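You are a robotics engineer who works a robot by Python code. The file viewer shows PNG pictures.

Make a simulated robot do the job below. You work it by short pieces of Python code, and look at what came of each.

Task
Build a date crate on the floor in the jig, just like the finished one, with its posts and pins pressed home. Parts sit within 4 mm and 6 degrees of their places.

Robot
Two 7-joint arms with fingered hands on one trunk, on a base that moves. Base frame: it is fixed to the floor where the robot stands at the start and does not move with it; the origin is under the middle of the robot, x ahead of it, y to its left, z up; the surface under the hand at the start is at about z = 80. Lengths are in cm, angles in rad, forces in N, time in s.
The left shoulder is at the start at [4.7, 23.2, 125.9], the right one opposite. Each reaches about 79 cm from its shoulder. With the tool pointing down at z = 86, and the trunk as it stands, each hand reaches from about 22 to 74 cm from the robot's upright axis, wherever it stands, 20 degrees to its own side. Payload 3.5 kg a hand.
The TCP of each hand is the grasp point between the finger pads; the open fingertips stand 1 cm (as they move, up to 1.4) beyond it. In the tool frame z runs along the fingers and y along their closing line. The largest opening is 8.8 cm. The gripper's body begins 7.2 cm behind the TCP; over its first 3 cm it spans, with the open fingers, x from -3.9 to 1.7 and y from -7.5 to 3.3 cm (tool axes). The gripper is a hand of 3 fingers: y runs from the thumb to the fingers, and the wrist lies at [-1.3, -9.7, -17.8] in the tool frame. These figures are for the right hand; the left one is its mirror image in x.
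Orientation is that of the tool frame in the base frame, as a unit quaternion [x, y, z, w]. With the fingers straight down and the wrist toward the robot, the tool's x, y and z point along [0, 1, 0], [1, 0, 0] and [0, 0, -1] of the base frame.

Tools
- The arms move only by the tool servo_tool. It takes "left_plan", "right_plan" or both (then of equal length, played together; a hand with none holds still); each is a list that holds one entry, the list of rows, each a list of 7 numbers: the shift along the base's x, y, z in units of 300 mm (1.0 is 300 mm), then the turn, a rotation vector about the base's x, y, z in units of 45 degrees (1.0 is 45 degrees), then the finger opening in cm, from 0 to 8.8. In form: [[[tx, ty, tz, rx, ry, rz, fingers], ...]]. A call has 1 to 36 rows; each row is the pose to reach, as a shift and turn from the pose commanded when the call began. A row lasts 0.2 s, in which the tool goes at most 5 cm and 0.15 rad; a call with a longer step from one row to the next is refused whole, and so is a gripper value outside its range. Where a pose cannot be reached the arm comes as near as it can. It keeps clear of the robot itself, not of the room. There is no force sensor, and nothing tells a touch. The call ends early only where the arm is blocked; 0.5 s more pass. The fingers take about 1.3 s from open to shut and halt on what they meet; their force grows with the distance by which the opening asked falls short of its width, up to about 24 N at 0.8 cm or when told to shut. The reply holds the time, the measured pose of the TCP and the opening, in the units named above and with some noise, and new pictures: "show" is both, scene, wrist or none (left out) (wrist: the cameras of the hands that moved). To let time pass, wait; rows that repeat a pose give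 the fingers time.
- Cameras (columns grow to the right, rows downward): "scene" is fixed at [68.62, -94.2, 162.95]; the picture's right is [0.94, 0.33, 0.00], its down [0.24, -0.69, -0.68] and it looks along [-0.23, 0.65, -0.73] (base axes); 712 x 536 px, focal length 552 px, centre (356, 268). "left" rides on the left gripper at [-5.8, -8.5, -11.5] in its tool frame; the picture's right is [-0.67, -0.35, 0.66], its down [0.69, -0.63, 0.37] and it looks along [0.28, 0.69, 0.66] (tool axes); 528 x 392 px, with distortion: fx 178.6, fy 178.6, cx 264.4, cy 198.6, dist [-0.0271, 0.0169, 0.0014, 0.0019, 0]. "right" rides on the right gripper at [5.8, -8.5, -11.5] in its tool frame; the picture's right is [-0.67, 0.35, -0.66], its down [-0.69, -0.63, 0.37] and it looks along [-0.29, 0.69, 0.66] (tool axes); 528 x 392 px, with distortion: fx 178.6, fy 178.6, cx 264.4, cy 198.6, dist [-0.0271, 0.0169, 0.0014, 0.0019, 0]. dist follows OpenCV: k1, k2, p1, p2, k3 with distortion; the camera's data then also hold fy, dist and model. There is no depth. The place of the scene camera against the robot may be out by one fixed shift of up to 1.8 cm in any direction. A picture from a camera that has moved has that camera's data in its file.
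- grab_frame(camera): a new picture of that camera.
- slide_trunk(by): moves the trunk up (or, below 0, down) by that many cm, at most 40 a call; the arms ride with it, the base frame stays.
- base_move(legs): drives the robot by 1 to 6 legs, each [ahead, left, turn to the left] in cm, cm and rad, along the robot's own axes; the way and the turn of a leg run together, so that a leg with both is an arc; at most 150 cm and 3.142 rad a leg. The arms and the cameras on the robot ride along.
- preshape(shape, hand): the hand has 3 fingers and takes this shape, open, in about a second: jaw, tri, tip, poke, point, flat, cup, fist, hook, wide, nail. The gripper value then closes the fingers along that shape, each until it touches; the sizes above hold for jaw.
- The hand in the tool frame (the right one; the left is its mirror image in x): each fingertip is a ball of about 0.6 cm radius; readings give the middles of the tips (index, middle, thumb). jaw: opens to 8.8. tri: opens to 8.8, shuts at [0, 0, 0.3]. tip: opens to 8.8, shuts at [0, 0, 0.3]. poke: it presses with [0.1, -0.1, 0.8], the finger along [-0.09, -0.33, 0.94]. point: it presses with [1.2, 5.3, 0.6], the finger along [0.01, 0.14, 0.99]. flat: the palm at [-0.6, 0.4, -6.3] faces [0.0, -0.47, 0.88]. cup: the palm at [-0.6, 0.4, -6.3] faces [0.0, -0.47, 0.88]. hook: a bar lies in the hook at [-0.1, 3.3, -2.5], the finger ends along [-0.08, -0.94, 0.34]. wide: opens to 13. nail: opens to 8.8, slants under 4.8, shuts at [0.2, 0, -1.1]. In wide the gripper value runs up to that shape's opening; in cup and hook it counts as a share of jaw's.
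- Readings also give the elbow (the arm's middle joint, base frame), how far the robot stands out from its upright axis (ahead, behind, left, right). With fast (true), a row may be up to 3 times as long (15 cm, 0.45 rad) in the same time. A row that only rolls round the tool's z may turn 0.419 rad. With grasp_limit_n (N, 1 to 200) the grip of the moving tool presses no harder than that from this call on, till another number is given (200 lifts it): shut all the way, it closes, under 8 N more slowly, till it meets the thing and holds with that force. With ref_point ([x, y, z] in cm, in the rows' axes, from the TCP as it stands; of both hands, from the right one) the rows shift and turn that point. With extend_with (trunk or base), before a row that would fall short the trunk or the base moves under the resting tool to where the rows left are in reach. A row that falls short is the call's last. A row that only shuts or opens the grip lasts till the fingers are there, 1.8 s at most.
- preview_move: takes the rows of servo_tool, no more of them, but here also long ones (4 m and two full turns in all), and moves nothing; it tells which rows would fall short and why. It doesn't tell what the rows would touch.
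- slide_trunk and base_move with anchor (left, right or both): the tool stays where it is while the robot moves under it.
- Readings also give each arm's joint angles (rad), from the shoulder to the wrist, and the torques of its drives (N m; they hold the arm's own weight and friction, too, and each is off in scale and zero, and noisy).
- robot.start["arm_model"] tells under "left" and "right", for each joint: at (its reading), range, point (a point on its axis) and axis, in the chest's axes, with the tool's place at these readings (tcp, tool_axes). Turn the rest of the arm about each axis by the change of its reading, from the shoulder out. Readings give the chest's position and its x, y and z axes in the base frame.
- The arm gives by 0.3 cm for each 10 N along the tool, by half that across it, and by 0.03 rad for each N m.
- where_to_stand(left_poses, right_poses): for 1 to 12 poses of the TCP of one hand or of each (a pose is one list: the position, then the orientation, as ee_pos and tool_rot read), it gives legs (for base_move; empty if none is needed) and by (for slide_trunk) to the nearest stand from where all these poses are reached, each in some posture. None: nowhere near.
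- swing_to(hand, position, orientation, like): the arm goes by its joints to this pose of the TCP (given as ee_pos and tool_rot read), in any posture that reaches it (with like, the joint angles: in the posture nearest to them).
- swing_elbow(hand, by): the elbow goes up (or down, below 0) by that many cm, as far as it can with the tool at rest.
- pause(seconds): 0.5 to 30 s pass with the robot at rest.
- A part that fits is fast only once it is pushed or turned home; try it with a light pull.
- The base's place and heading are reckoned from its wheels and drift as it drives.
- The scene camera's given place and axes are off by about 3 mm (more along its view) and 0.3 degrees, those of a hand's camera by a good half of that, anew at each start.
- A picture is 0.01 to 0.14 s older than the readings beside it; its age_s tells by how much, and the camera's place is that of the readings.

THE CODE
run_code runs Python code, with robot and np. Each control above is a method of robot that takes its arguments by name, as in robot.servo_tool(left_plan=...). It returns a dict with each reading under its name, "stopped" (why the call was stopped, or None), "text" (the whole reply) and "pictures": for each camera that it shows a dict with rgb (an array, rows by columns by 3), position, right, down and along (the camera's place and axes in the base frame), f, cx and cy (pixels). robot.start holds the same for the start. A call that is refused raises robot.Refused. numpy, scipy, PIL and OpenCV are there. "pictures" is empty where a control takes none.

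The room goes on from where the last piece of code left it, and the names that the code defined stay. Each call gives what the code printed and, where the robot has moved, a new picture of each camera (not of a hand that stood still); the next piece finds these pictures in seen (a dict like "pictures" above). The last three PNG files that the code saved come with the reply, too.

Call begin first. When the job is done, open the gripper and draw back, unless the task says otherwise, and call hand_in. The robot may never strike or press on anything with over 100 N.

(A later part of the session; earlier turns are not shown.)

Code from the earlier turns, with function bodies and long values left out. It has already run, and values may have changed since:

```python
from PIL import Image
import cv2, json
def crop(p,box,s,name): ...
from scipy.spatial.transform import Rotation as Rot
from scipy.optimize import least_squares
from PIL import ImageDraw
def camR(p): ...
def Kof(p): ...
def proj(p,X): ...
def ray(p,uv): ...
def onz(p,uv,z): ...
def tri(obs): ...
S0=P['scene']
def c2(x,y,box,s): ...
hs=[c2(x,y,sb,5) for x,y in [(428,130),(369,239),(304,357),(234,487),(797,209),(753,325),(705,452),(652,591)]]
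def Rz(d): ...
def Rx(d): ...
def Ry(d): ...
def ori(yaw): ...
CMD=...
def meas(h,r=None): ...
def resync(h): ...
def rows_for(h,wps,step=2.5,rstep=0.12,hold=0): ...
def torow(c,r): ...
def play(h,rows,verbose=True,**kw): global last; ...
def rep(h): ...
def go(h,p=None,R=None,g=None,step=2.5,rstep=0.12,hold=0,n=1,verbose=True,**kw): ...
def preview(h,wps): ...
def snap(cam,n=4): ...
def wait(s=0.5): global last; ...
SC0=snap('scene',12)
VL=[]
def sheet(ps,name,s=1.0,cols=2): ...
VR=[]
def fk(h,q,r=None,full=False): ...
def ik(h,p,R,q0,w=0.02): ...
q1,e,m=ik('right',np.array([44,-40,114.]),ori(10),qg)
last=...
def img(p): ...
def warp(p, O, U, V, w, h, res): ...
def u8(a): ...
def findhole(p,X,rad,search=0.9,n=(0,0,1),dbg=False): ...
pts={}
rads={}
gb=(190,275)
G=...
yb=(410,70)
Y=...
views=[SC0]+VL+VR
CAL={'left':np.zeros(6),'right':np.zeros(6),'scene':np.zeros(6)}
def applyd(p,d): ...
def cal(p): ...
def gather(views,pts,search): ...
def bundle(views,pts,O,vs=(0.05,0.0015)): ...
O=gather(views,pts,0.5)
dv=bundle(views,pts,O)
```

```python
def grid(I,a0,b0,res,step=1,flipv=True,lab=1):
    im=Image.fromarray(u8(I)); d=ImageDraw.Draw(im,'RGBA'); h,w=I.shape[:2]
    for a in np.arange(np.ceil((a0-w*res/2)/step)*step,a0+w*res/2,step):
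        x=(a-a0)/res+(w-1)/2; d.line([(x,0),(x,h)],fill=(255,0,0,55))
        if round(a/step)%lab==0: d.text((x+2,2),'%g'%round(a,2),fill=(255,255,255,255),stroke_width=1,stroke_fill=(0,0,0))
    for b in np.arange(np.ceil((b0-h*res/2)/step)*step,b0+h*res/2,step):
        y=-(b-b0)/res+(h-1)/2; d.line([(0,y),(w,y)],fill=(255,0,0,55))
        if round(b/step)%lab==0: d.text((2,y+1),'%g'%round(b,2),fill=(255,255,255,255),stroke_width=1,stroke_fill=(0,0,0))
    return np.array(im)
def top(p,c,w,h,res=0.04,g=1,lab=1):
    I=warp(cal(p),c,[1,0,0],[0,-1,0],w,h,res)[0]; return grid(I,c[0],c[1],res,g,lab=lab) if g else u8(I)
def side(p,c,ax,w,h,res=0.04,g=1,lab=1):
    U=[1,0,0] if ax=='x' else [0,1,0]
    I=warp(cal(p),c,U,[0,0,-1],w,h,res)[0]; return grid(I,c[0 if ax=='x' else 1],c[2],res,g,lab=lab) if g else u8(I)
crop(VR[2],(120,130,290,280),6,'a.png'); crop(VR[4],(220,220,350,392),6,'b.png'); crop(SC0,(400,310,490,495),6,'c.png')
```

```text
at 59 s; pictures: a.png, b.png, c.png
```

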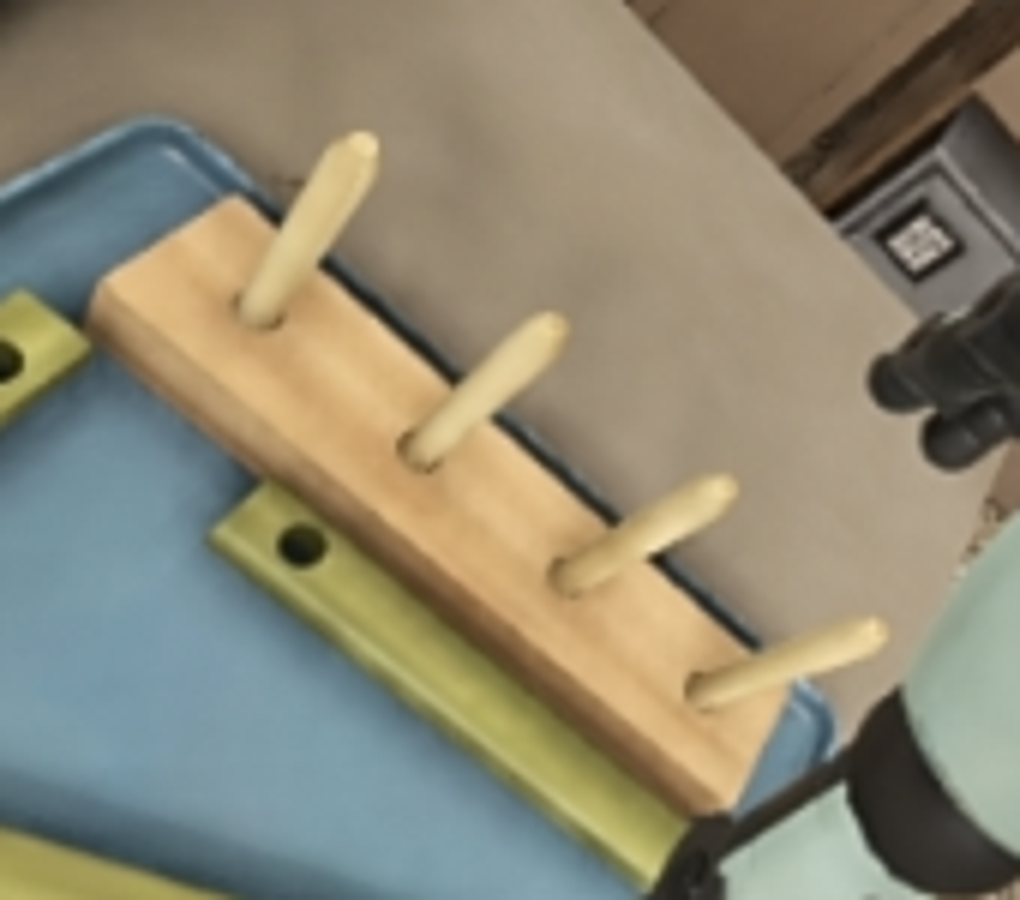

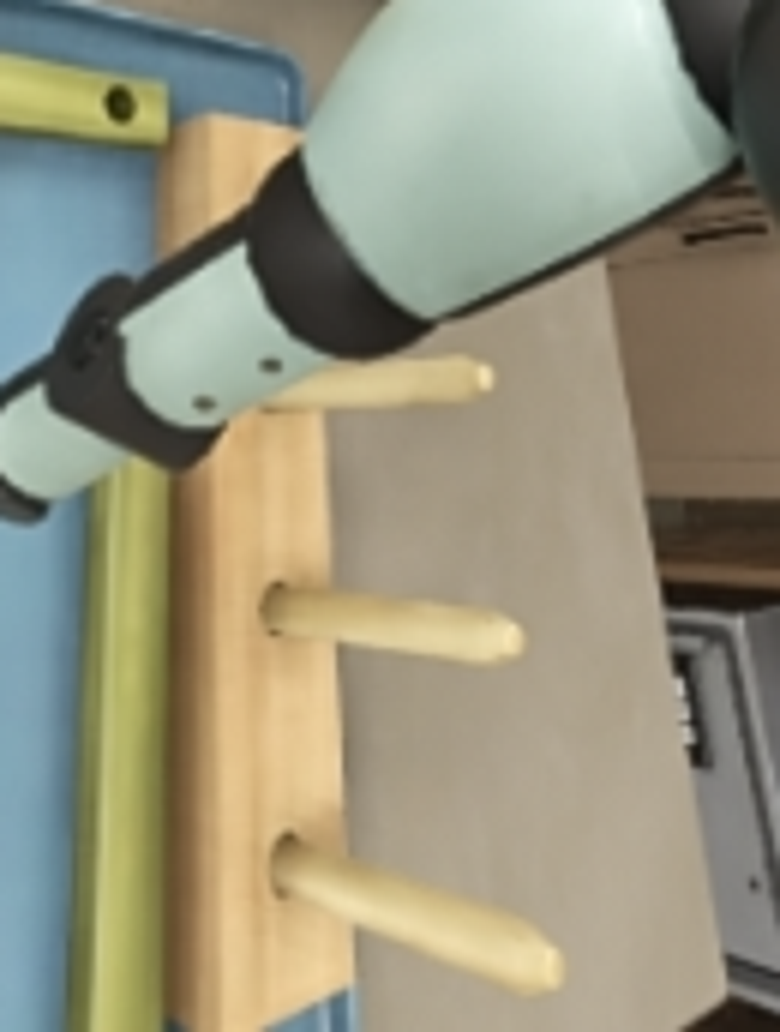

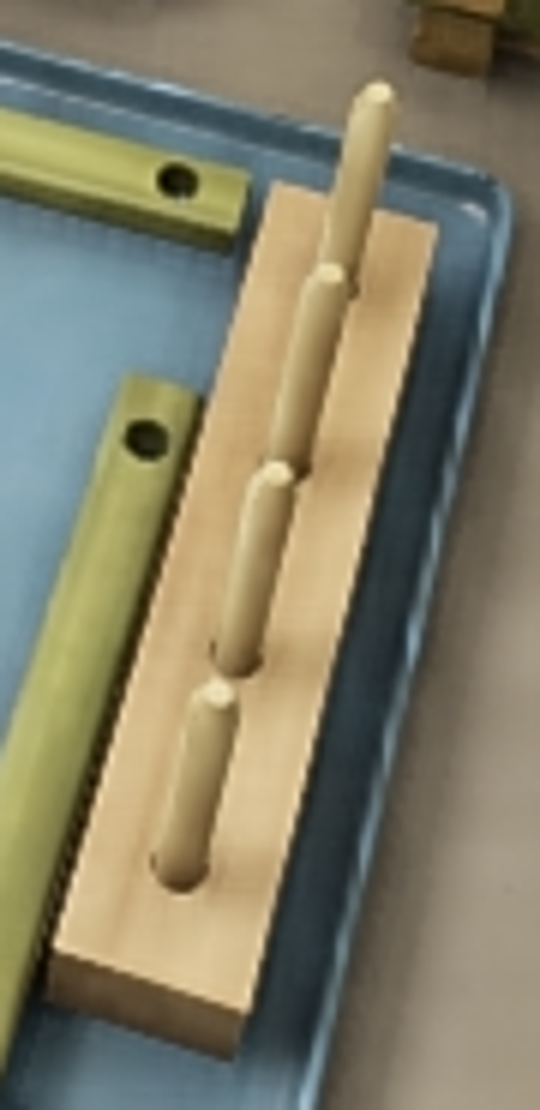

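```python
A_=cal(VR[2]);B_=cal(VR[4]);S_=cal(SC0)
ta=[(362,146),(552,327),(722,489),(872,632)]; tb=[None,(482,378),(508,639),(543,968)]; ts=[(378,95),(330,273),(277,473),(218,692)]
ba=[(260,310),(420,450),(570,579),(705,694)]; bb=[None,None,(278,608),(290,865)]; bs=[(335,280),(288,462),(236,655),(180,868)]
PT=[];PB=[]
for k in range(4):
    o=[(A_,c2(*ta[k],(120,130),6)),(S_,c2(*ts[k],(400,310),6))]+([(B_,c2(*tb[k],(220,220),6))] if tb[k] else [])
    X,e=tri(o); PT.append(X); print('top',X,e)
    o=[(A_,c2(*ba[k],(120,130),6)),(S_,c2(*bs[k],(400,310),6))]+([(B_,c2(*bb[k],(220,220),6))] if bb[k] else [])
    X,e=tri(o); PB.append(X); print('base',X,e)
crop(VL[6],(310,0,528,170),5,'a.png'); crop(SC0,(455,175,615,355),6,'b.png'); crop(VR[-1],(155,40,310,200),6,'c.png')
```

```text
top [ 66.74 -37.23  92.68] [array([0. , 0.1]), array([ 0., -0.])]
base [ 66.72 -37.24  84.06] [array([ 0. , -0.3]), array([-0.3,  0.2])]
top [ 66.71 -43.18  92.69] [array([0.1, 0.2]), array([-0.2,  0.3]), array([ 0.2, -0.4])]
base [ 66.79 -43.18  83.8 ] [array([-0.,  0.]), array([ 0., -0.])]
top [ 66.72 -49.15  92.6 ] [array([-0.1,  0.2]), array([-0.2,  0.3]), array([ 0.4, -0.5])]
base [ 66.76 -49.23  83.8 ] [array([-0.3,  0.1]), array([-0.1,  0.2]), array([0.3, 0. ])]
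top [ 66.69 -55.14  92.55] [array([0.1, 0.5]), array([-0.4,  0.5]), array([ 0.5, -1.4])]
base [ 66.8  -55.25  83.82] [array([-0.2,  0.1]), array([ 0.1, -0. ]), array([0.1, 0.2])]
at 59 s; pictures: a.png, b.png, c.png
```

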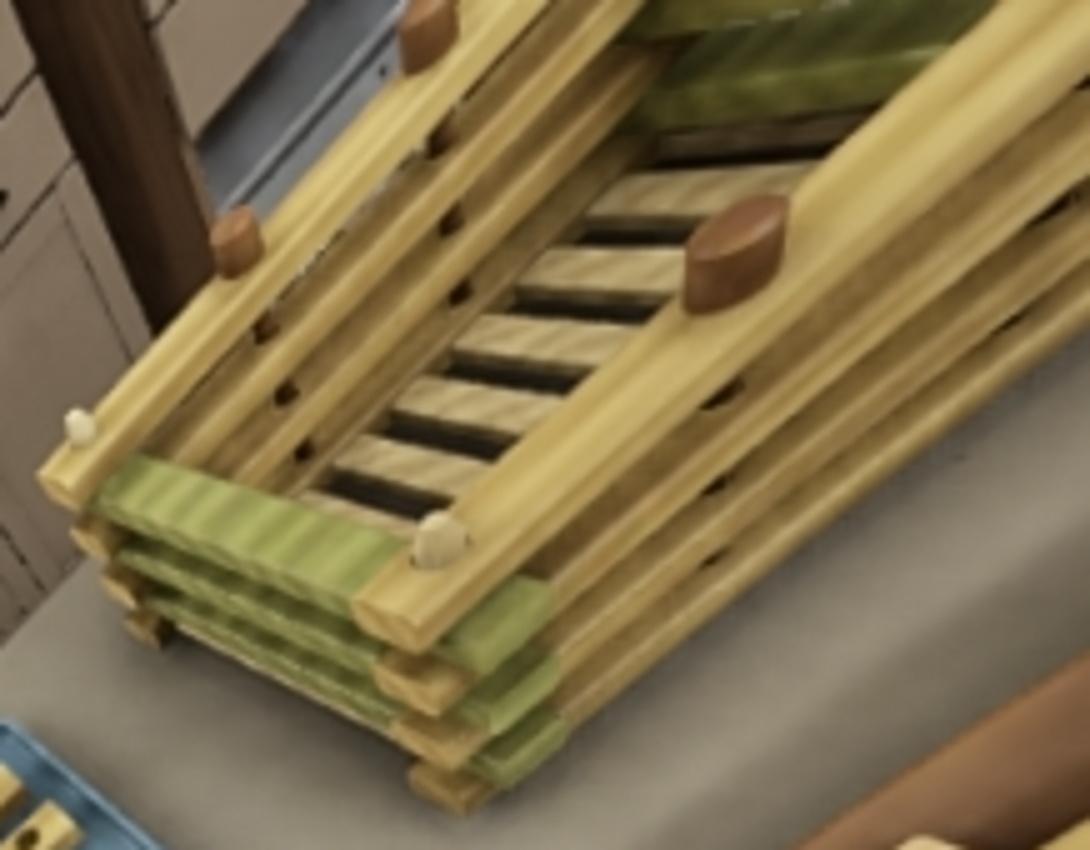

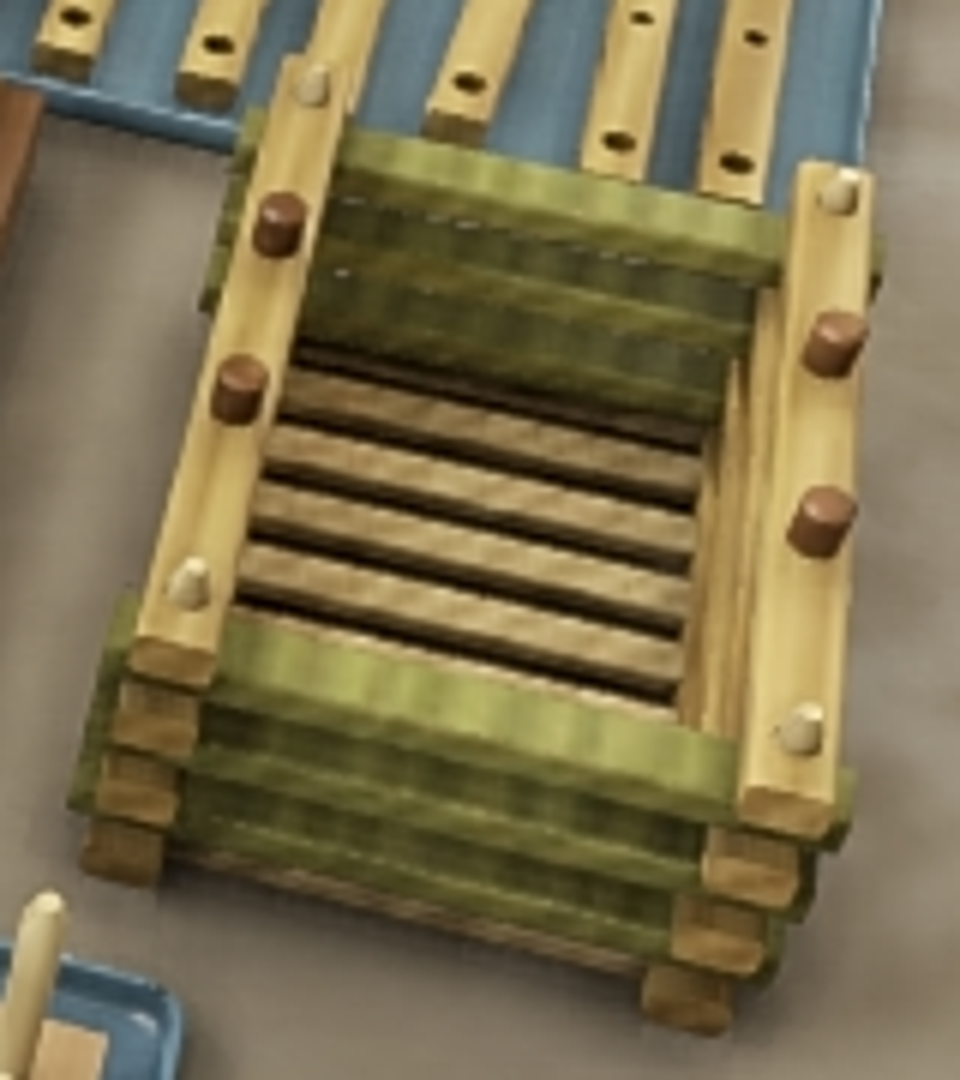

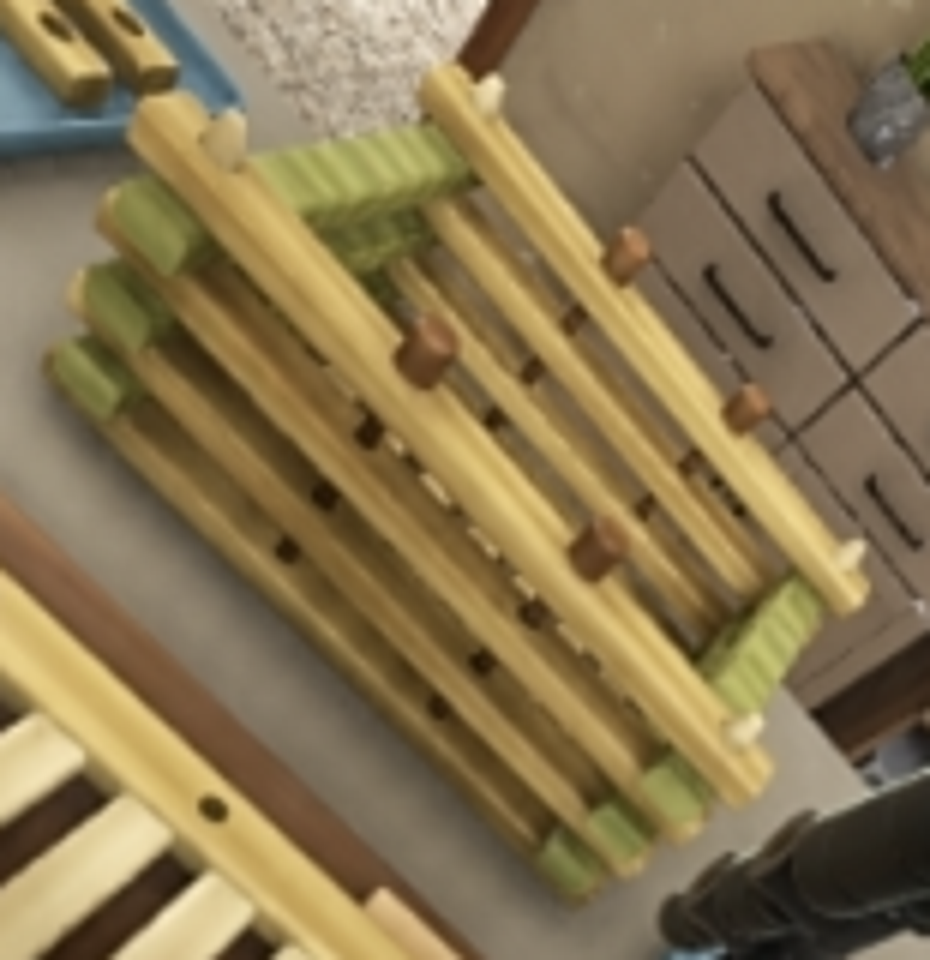

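```python
A_=cal(VL[6]);C_=cal(VR[-1])
def T(a,b,c):
    o=[]
    if a:o.append((A_,c2(*a,(310,0),5)))
    if b:o.append((S_,c2(*b,(455,175),6)))
    if c:o.append((C_,c2(*c,(155,40),6)))
    return tri(o)
print('post FL near',T((437,522),(315,72),(233,118)))
print('post FL far',T((78,416),(848,175),(494,82)))
print('post near R',T(None,(191,566),(752,722)))
print('post far R',T(None,(810,712),(860,547)))
print('pin',T((738,235),(281,209),(434,335)))
print('pin',T((236,226),(840,328),(633,243)))
print('pin',T(None,(241,372),(606,535)))
print('pin',T(None,(828,504),(751,400)))
sheet([side(SC0,[73,-17.5,86],'x',26,16,0.025)],'a.png',cols=1)
sheet([side(VR[0],[66.75,-46,86],'y',26,16,0.03),side(VR[1],[66.75,-46,86],'y',26,16,0.03)],'b.png',cols=1)
sheet([side(VR[-2],[53.8,24,88],'y',26,18,0.03),side(VL[10],[53.8,24,88],'y',26,18,0.03)],'c.png',cols=1)
```

```text
post FL near (array([68.15,  0.15, 92.55]), [array([0.3, 0.2]), array([ 0.3, -0.3]), array([0.1, 0.3])])
post FL far (array([85.08,  0.24, 92.58]), [array([-0.5,  0.1]), array([-0.5,  0.3]), array([ 0.2, -0. ])])
post near R (array([ 68.14, -23.71,  92.47]), [array([-0.,  0.]), array([ 0., -0.])])
post far R (array([ 85.24, -23.71,  92.57]), [array([-0.1,  0.2]), array([ 0. , -0.1])])
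pin (array([68.15, -7.73, 92.91]), [array([ 0.1, -0.2]), array([ 0.1, -0. ]), array([-0.1,  0. ])])
pin (array([85.11, -7.74, 92.97]), [array([-0.5,  0.2]), array([-0.4,  0. ]), array([0.2, 0.2])])
pin (array([ 68.17, -15.67,  92.92]), [array([-0.,  0.]), array([ 0. , -0.1])])
pin (array([ 85.23, -15.56,  92.81]), [array([-0.2,  0.3]), array([ 0.1, -0.3])])
at 59 s; pictures: a.png, b.png, c.png
```

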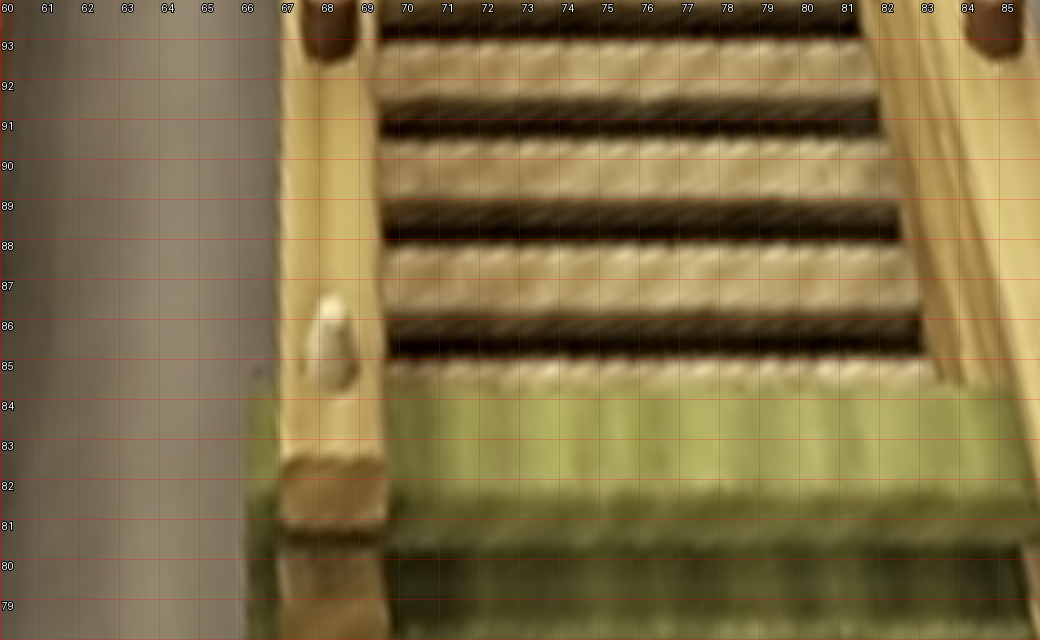

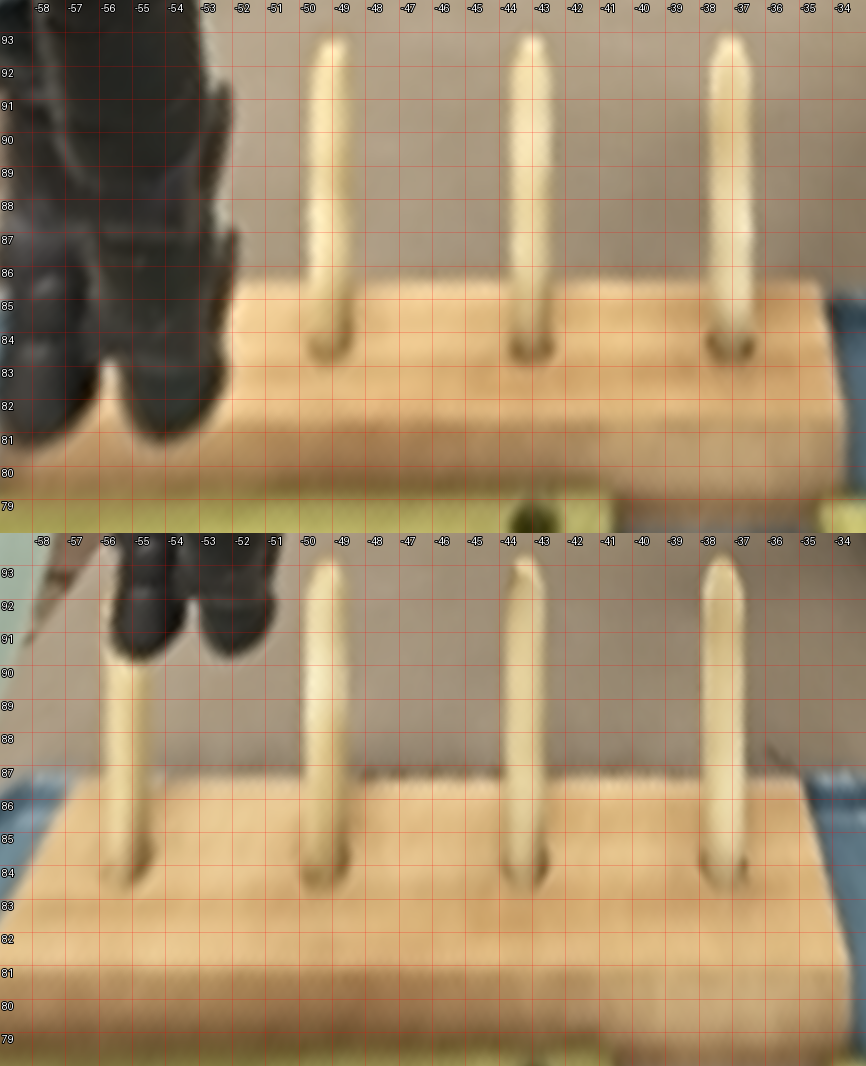

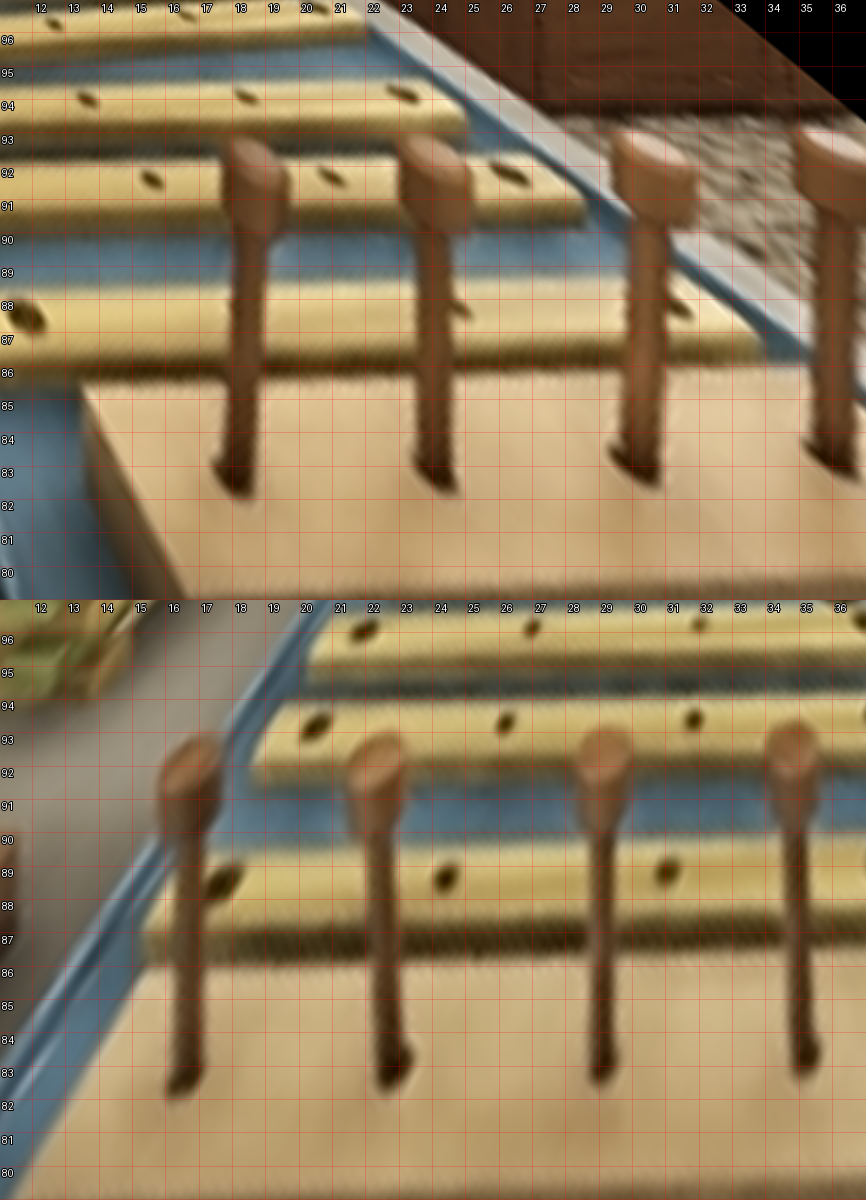

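```python
sheet([side(SC0,[76,-25.75,86.5],'x',24,15,0.025),side(VR[2],[76,-25.75,86.5],'x',24,15,0.025)],'a.png',cols=1)
crop(VL[6],(240,220,440,380),5,'b.png'); crop(VR[-2],(100,0,250,180),5,'c.png')
```

```text
at 59 s; pictures: a.png, b.png, c.png
```

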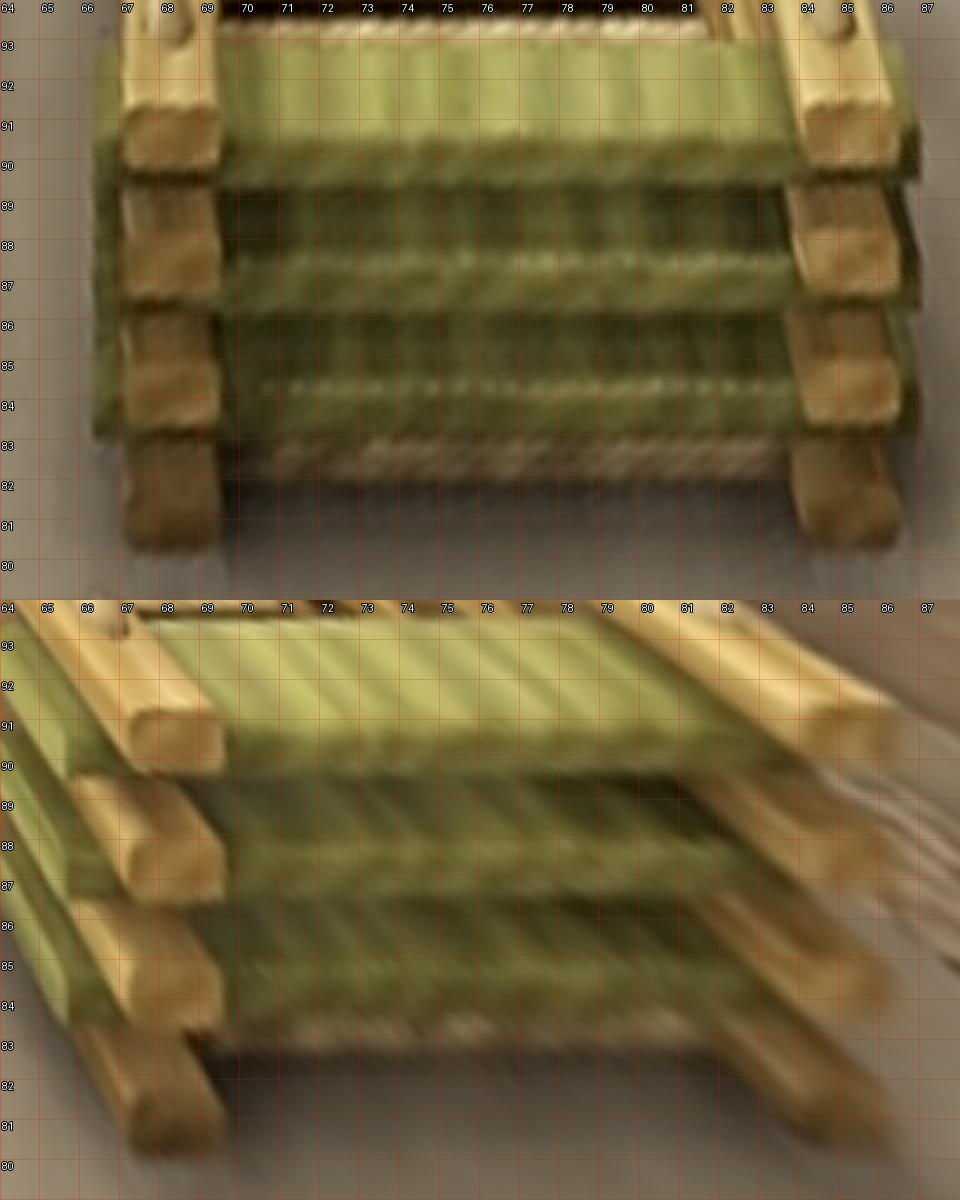

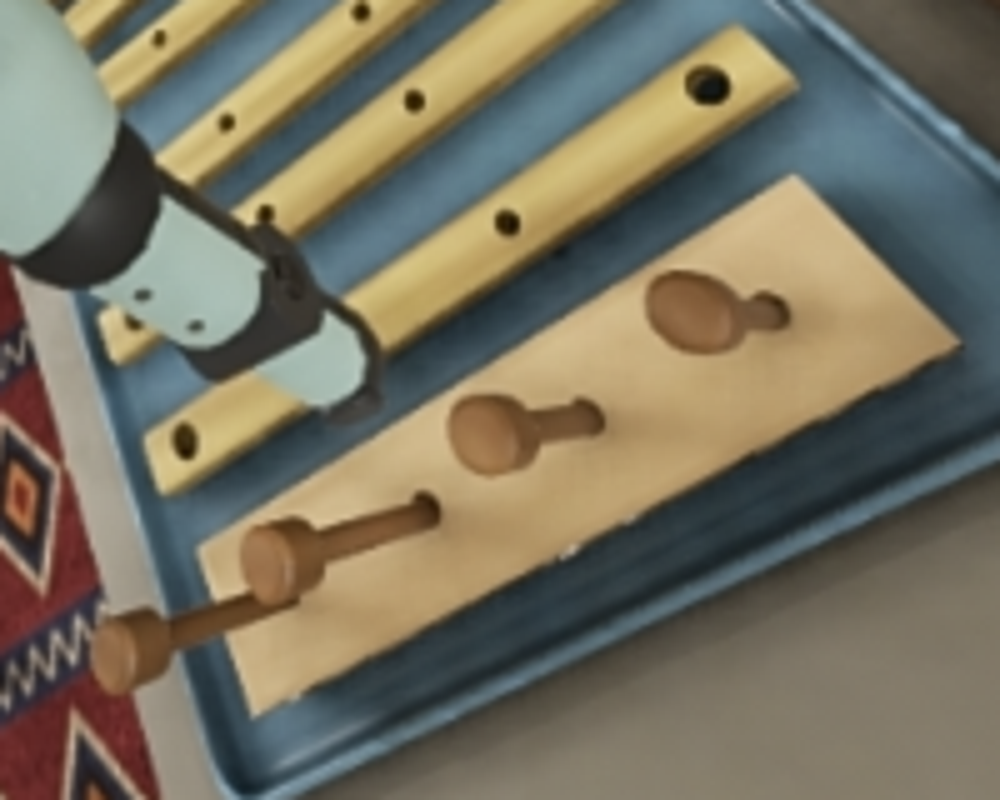

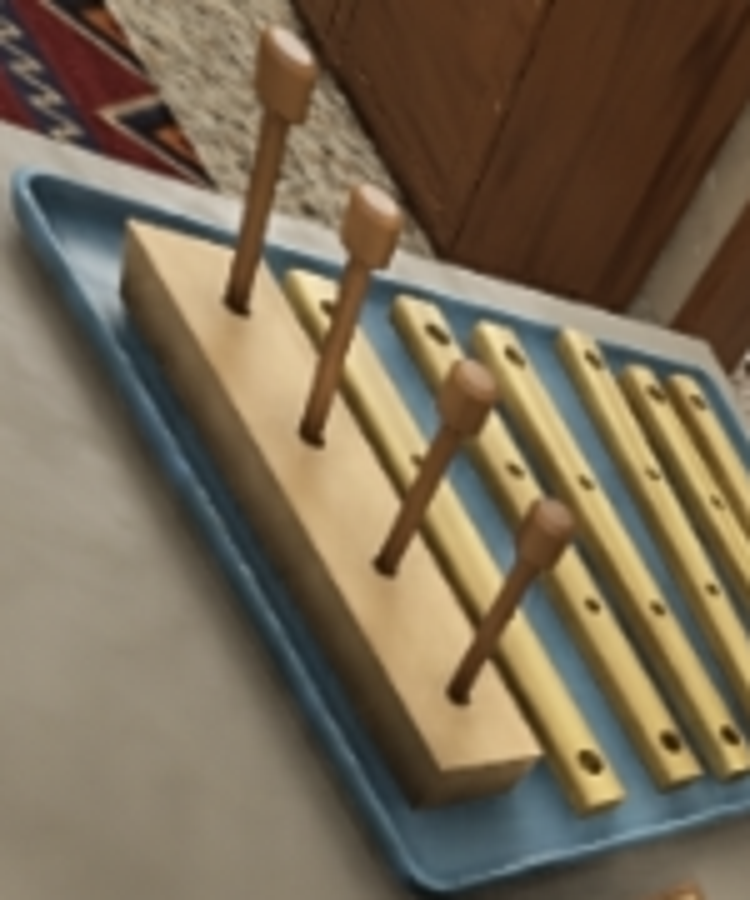

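```python
for uv in [(151,437),(368,96),(623,139),(612,535)]: print(onz(S_,uv,80.2))
def pose(p,R): return [float(x) for x in p]+[float(x) for x in Rot.from_matrix(R).as_quat()]
def wts(**kw):
    r=robot.where_to_stand(**kw); return r['text']
for p in ([84.05,25.4,81.5],[79.85,25.2,81.5],[74.9,26.9,81.5],[69.1,25.8,81.5],[64.6,26.2,81.5]):
    print(p,wts(left_poses=[pose(p,ori(0))]))
    print('  tilt',wts(left_poses=[pose(p,Ry(-15)@ori(0))]))
for p in ([66.75,-55.2,90],[66.75,-37.2,90]):
    for yaw in (0,-27): print(p,yaw,wts(right_poses=[pose(p,ori(yaw)),pose(np.array(p)+[0,0,8],ori(yaw))]))
print(last['stands out'],last['trunk travel left (down, up)'])
```

```text
[ 24.5  -65.23  80.2 ]
[24.34 44.62 80.2 ]
[93.69 46.11 80.2 ]
[ 93.74 -56.63  80.2 ]
[84.05, 25.4, 81.5] legs: [[0.0, 30.0, 0.0], [0.0, 0.0, -1.571]]
by: -20.0
  tilt legs: []
by: -30.0
[79.85, 25.2, 81.5] legs: []
by: -30.0
  tilt legs: []
by: -30.0
[74.9, 26.9, 81.5] legs: []
by: -30.0
  tilt legs: []
by: -30.0
[69.1, 25.8, 81.5] legs: []
by: -20.0
  tilt legs: []
by: -20.0
[64.6, 26.2, 81.5] legs: []
by: -20.0
  tilt legs: []
by: -10.0
[66.75, -55.2, 90] 0 legs: [[0.0, -22.5, 0.0]]
by: -20.0
[66.75, -55.2, 90] -27 legs: [[0.0, -22.5, 0.0]]
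by: -20.0
[66.75, -37.2, 90] 0 legs: [[0.0, -7.5, 0.0]]
by: -20.0
[66.75, -37.2, 90] -27 legs: [[0.0, -7.5, 0.0]]
by: -20.0
[50.1, 23.0, 59.3, 54.0] [-30.9, 14.6]
at 59 s; pictures: scene
```

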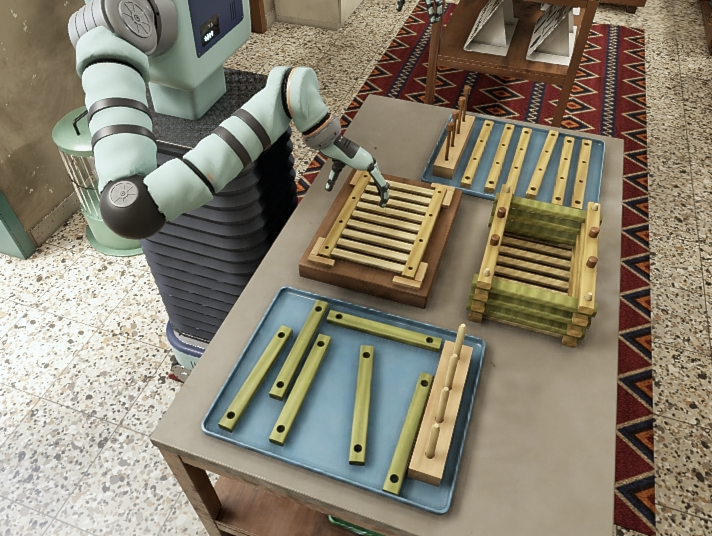

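```python
go('right',[48,-36,122],ori(10)); go('left',[46,32,124],ori(-20))
def info():
    print('chest',last['chest position'],'pitch',np.degrees(np.arcsin(-last['chest axes'][0][2])).round(1),last['trunk travel left (down, up)'],'base',last['robot x, y, heading'],'out',last['stands out'])
    for h in('left','right'): print(' ',h,last[h+'_ee_pos'],last[h+'_joint angles'],'elbow',last[h+'_elbow'])
info()
CH=[last]
for k in range(2):
    last=robot.slide_trunk(by=-7); print(last['stopped']); info(); CH.append(last)
resync('left');resync('right')
```

```text
right at [ 47.99 -36.08 122.11] err [-0.01 -0.08  0.11] rot err deg [ 0.26 -0.22  0.14] grip 8.79 t 61.3
left at [ 45.73  32.22 123.76] err [-0.27  0.22 -0.24] rot err deg [-0.16  0.03  0.21] grip 8.77 t 63.9
chest [-1.05, 0.01, 124.0] pitch 3.4 [-30.9, 14.6] base [-0.05, -0.06, 0.001] out [54.6, 23.0, 58.4, 58.2]
  left [45.73, 32.22, 123.76] [1.335, 1.67, -0.846, 1.923, 2.143, -1.433, 0.735] elbow [13.68, 51.4, 132.6]
  right [48.03, -36.07, 122.07] [0.859, 1.356, -0.171, 1.829, 1.991, -1.894, 0.993] elbow [17.51, -51.0, 123.36]
None
chest [0.98, 0.02, 116.86] pitch 7.2 [-23.9, 21.6] base [-0.04, -0.06, 0.001] out [54.5, 23.0, 58.8, 58.9]
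  left [45.8, 32.11, 116.98] [1.216, 1.719, -0.609, 1.979, 2.183, -1.496, 0.784] elbow [14.31, 51.76, 124.8]
  right [47.95, -35.94, 115.07] [1.014, 1.674, -0.445, 1.909, 2.058, -1.536, 0.883] elbow [14.76, -52.19, 123.09]
None
chest [3.66, 0.2, 109.61] pitch 12.3 [-16.9, 28.6] base [-0.04, -0.06, 0.001] out [54.4, 23.1, 59.2, 59.3]
  left [45.71, 32.12, 109.94] [1.129, 1.854, -0.426, 2.049, 2.251, -1.454, 0.775] elbow [13.96, 52.03, 118.75]
  right [47.92, -35.96, 108.18] [0.998, 1.866, -0.394, 1.988, 2.133, -1.405, 0.838] elbow [13.83, -52.01, 118.23]
at 67 s; pictures: scene, right, left
```

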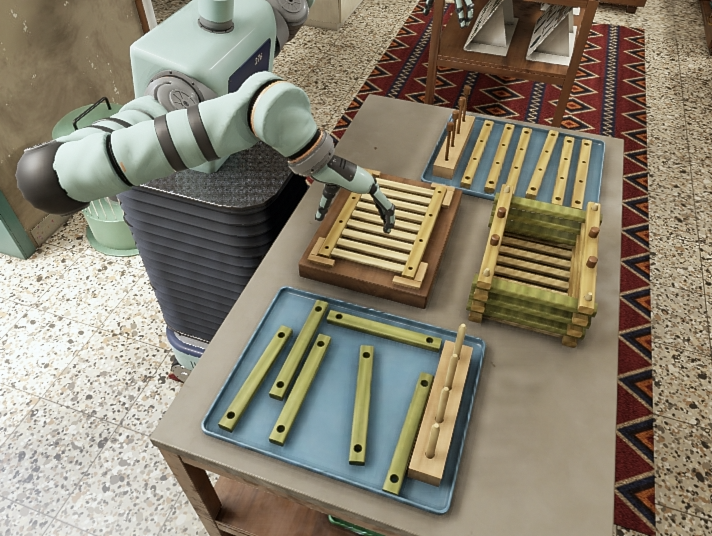

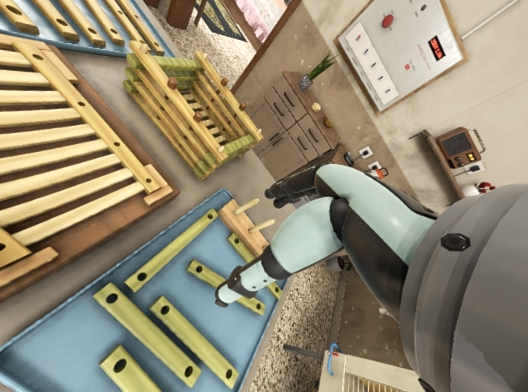

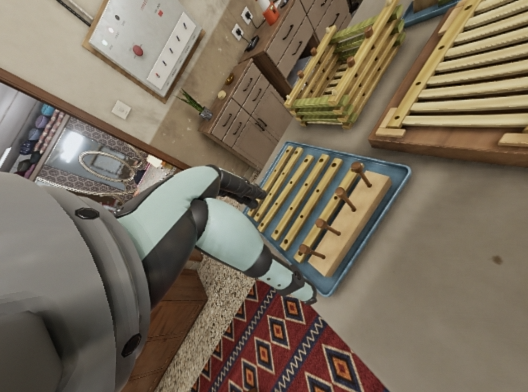

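```python
ims=[]
for g in (6,4.5,3.5,2.5,1.2,0):
    go('right',g=g,verbose=False); wait(0.5); print(g,last['right_grip_width'],last['right_fingertips'])
    if g in(4.5,2.5,1.2,0): ims.append(snap('right',2)['rgb'][130:330,200:440])
sheet(ims,'a.png',2.5)
go('right',g=4.0)
for y in(-37.2,-55.2):
    for yaw in(0,-25):
        print(y,yaw,preview('right',[dict(p=[66.75,y,100],R=ori(yaw)),dict(p=[66.75,y,89])]).split('\n')[0])
for p,yaw in [([66.75,-55.2,90],-25),([66.75,-55.2,90],0),([37.5,-21.6,94],0),([37.5,-21.6,94],30),([37.5,-21.6,94],60),([37.5,2.4,94],30),([37.5,2.4,94],60),([54.5,2.4,94],30),([54.5,-21.6,94],0)]:
    q,e,m=ik('right',np.array(p,float),ori(yaw),np.array(last['right_joint angles'])); print(p,yaw,q,round(e,2),round(m,2),fk('right',q,full=True)[2][3])
```

```text
6 6.19 [[0.45, 3.58, 0.43], [-0.89, 3.52, 0.28], [-0.02, -3.58, 0.31]]
4.5 4.54 [[0.53, 2.92, 0.3], [-1.02, 2.88, 0.23], [0.01, -2.96, 0.29]]
3.5 3.39 [[0.52, 2.26, 0.42], [-0.87, 2.28, 0.41], [-0.04, -2.38, 0.35]]
2.5 2.44 [[0.44, 1.82, 0.36], [-0.9, 1.76, 0.28], [0.02, -1.85, 0.2]]
1.2 1.43 [[0.58, 1.24, 0.35], [-0.88, 1.2, 0.41], [-0.04, -1.26, 0.27]]
0 0.0 [[0.6, 0.17, 0.32], [-0.88, 0.08, 0.31], [-0.12, -0.1, 0.13]]
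right at [ 48.   -35.98 107.89] err [ 0.08 -0.02 -0.29] rot err deg [0.07 0.09 0.  ] grip 3.85 t 77.8
-37.2 0 every row is in reach
-37.2 -25 every row is in reach
-55.2 0 every row is in reach
-55.2 -25 every row is in reach
[66.75, -55.2, 90] -25 [ 1.12  1.05 -0.33  0.82  1.23 -1.37  0.66] 0.0 0.79 [ 30.09 -44.69 103.27]
[66.75, -55.2, 90] 0 [ 1.21  0.9   0.19  0.56  1.13 -1.47 -0.08] 0.0 0.52 [ 32.62 -41.98 103.52]
[37.5, -21.6, 94] 0 [ 0.77  0.89 -0.15  2.51  2.22 -2.86  2.32] 3.66 0.0 [ 25.74 -44.12  94.13]
[37.5, -21.6, 94] 30 [ 0.55  1.17 -0.    2.51  1.85 -1.86  1.16] 1.43 0.0 [ 19.14 -50.21  98.44]
[37.5, -21.6, 94] 60 [ 0.52  1.5  -0.11  2.4   2.04 -1.28  0.31] 0.0 0.11 [ 16.29 -52.92 106.95]
[37.5, 2.4, 94] 30 [ 1.84  0.75 -1.34  2.35  1.53 -1.68  2.07] 0.0 0.17 [ 38.53 -30.68 115.23]
[37.5, 2.4, 94] 60 [ 1.57  0.82 -1.11  2.3   1.56 -1.42  1.23] 0.0 0.22 [ 37.51 -34.97 108.96]
[54.5, 2.4, 94] 30 [ 1.64  0.7  -1.16  1.75  1.48 -1.47  1.36] 0.0 0.76 [ 38.86 -31.07 109.5 ]
[54.5, -21.6, 94] 0 [ 1.46  1.31 -1.11  2.05  1.5  -1.51  1.61] 0.0 0.46 [ 28.69 -46.64 112.02]
at 78 s; pictures: scene, right, a.png
```

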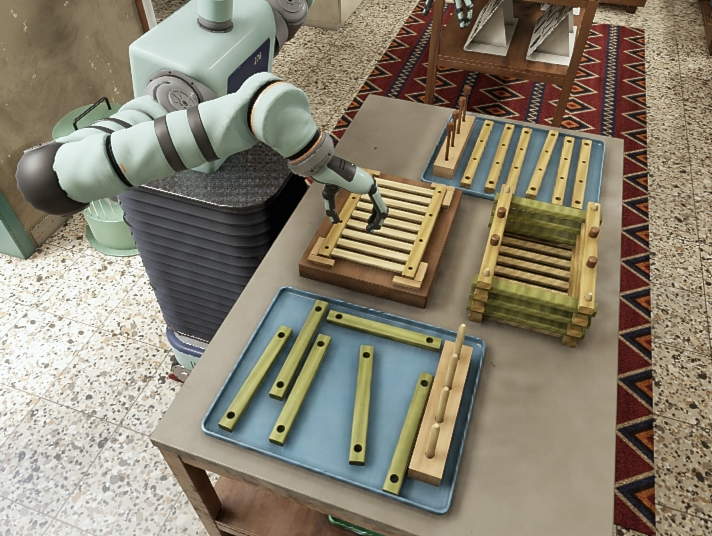

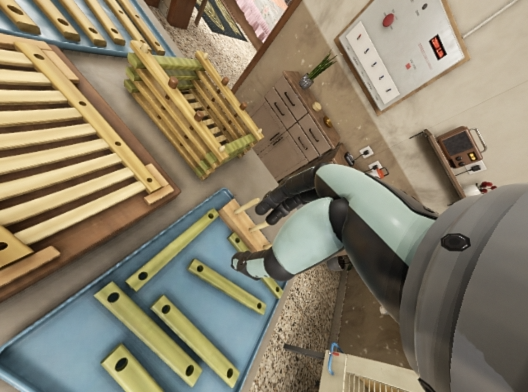

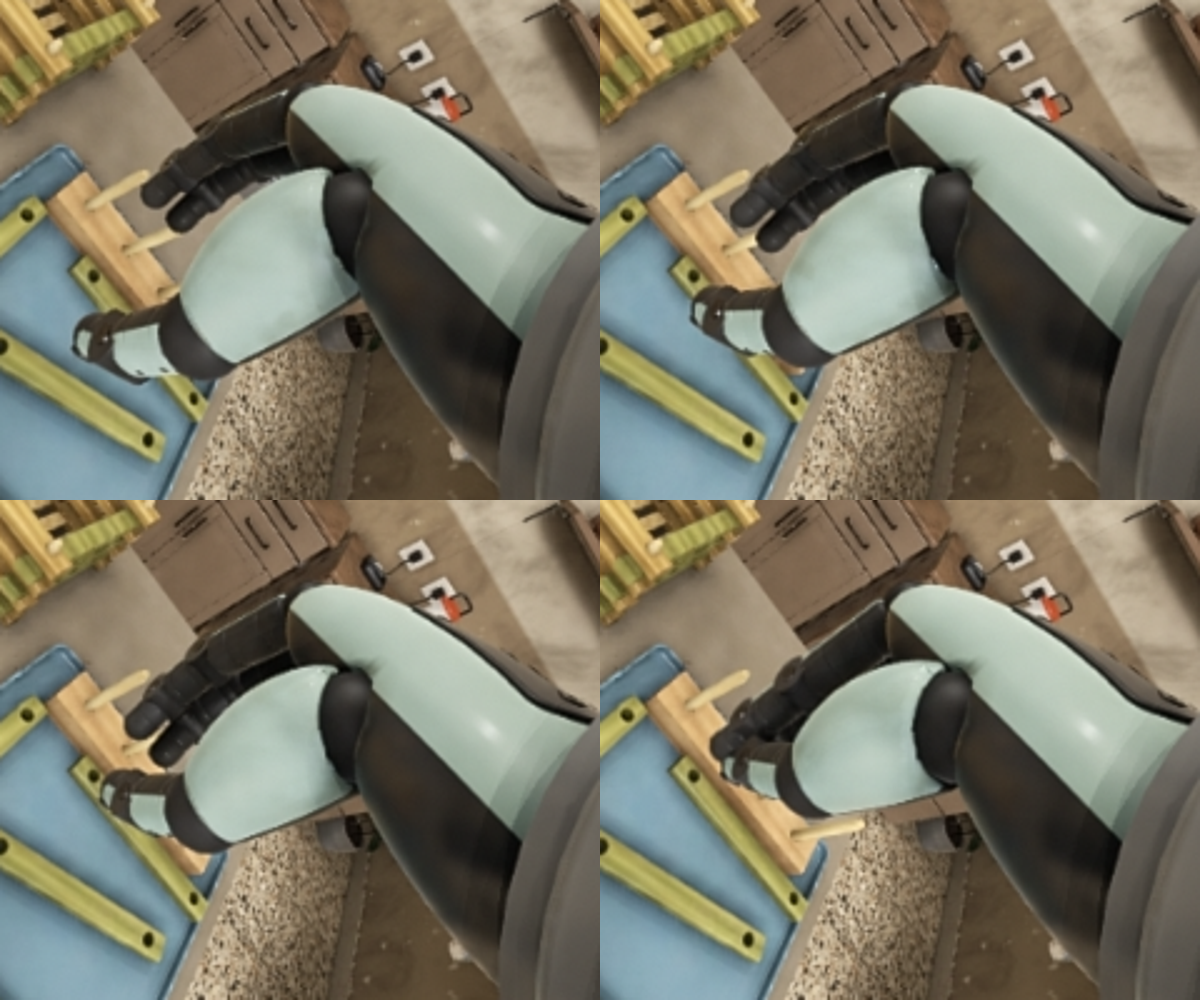

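```python
def fine(h,p,R=None,tol=0.06,rtol=0.25,it=3,verbose=True):
    p=np.array(p,float); R=CMD[h]['R'] if R is None else R
    for k in range(it):
        pm,Rm=meas(h)
        if np.linalg.norm(pm-p)<tol and np.degrees(Rot.from_matrix(Rm@R.T).magnitude())<rtol: break
        resync(h); go(h,p,R,hold=1,verbose=False); 
        if last['stopped']: break
    CMD[h]['p']=p.copy(); CMD[h]['R']=R.copy()
    if verbose: rep(h)
def mv(h,p=None,R=None,g=None,step=2.5,chk=True,**kw):
    R=CMD[h]['R'] if R is None else R; p=CMD[h]['p'] if p is None else np.array(p,float)
    if chk:
        t=preview(h,[dict(p=p,R=R)]).split('\n')[0]
        if 'every' not in t: raise RuntimeError(t)
    r=go(h,p,R,g,step=step,**kw)
    if r['stopped']: raise RuntimeError('stopped')
    return r
POST=[np.array([66.73,-37.23]),np.array([66.74,-43.2]),np.array([66.74,-49.2]),np.array([66.75,-55.2])]
def tcp_for(pt,R,off): return np.array(pt,float)-R@np.array(off,float)
R=ori(-10); tgt=tcp_for([*POST[0],89.8],R,[-0.12,0,0.3])
resync('right'); mv('right',tgt+[0,0,10],R,g=4.0); fine('right',tgt+[0,0,5.5],R)
v=snap('right'); s=snap('scene')
mv('right',tgt,R,step=1.2); fine('right',tgt,R); info()
v2=snap('right'); s2=snap('scene')
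sheet([v['rgb'][130:330,150:390],v2['rgb'][130:330,150:390],s['rgb'][240:440,340:580],s2['rgb'][240:440,340:580]],'a.png',2.7)
```

```text
right at [ 66.66 -37.14  99.95] err [-0.09 -0.03 -0.15] rot err deg [0.01 0.16 0.18] grip 3.87 t 80.1
right at [ 66.9  -37.05  95.6 ] err [0.15 0.06 0.  ] rot err deg [ 0.06 -0.25  0.18] grip 3.87 t 82.0
right at [ 66.86 -37.02  90.09] err [ 0.11  0.09 -0.01] rot err deg [ 0.15 -0.18  0.18] grip 3.87 t 83.4
right at [ 66.68 -37.09  90.23] err [-0.07  0.02  0.13] rot err deg [ 0.07 -0.09  0.02] grip 3.87 t 85.1
chest [3.63, -0.05, 109.68] pitch 12.4 [-16.9, 28.6] base [-0.05, -0.06, 0.001] out [72.0, 23.0, 59.2, 52.7]
  left [45.82, 32.09, 109.94] [1.126, 1.854, -0.428, 2.051, 2.25, -1.45, 0.771] elbow [14.01, 52.16, 118.72]
  right [66.68, -37.09, 90.23] [1.14, 1.124, -0.695, 1.381, 1.375, -1.396, 1.04] elbow [29.19, -45.76, 104.06]
at 85 s; pictures: scene, right, a.png
```

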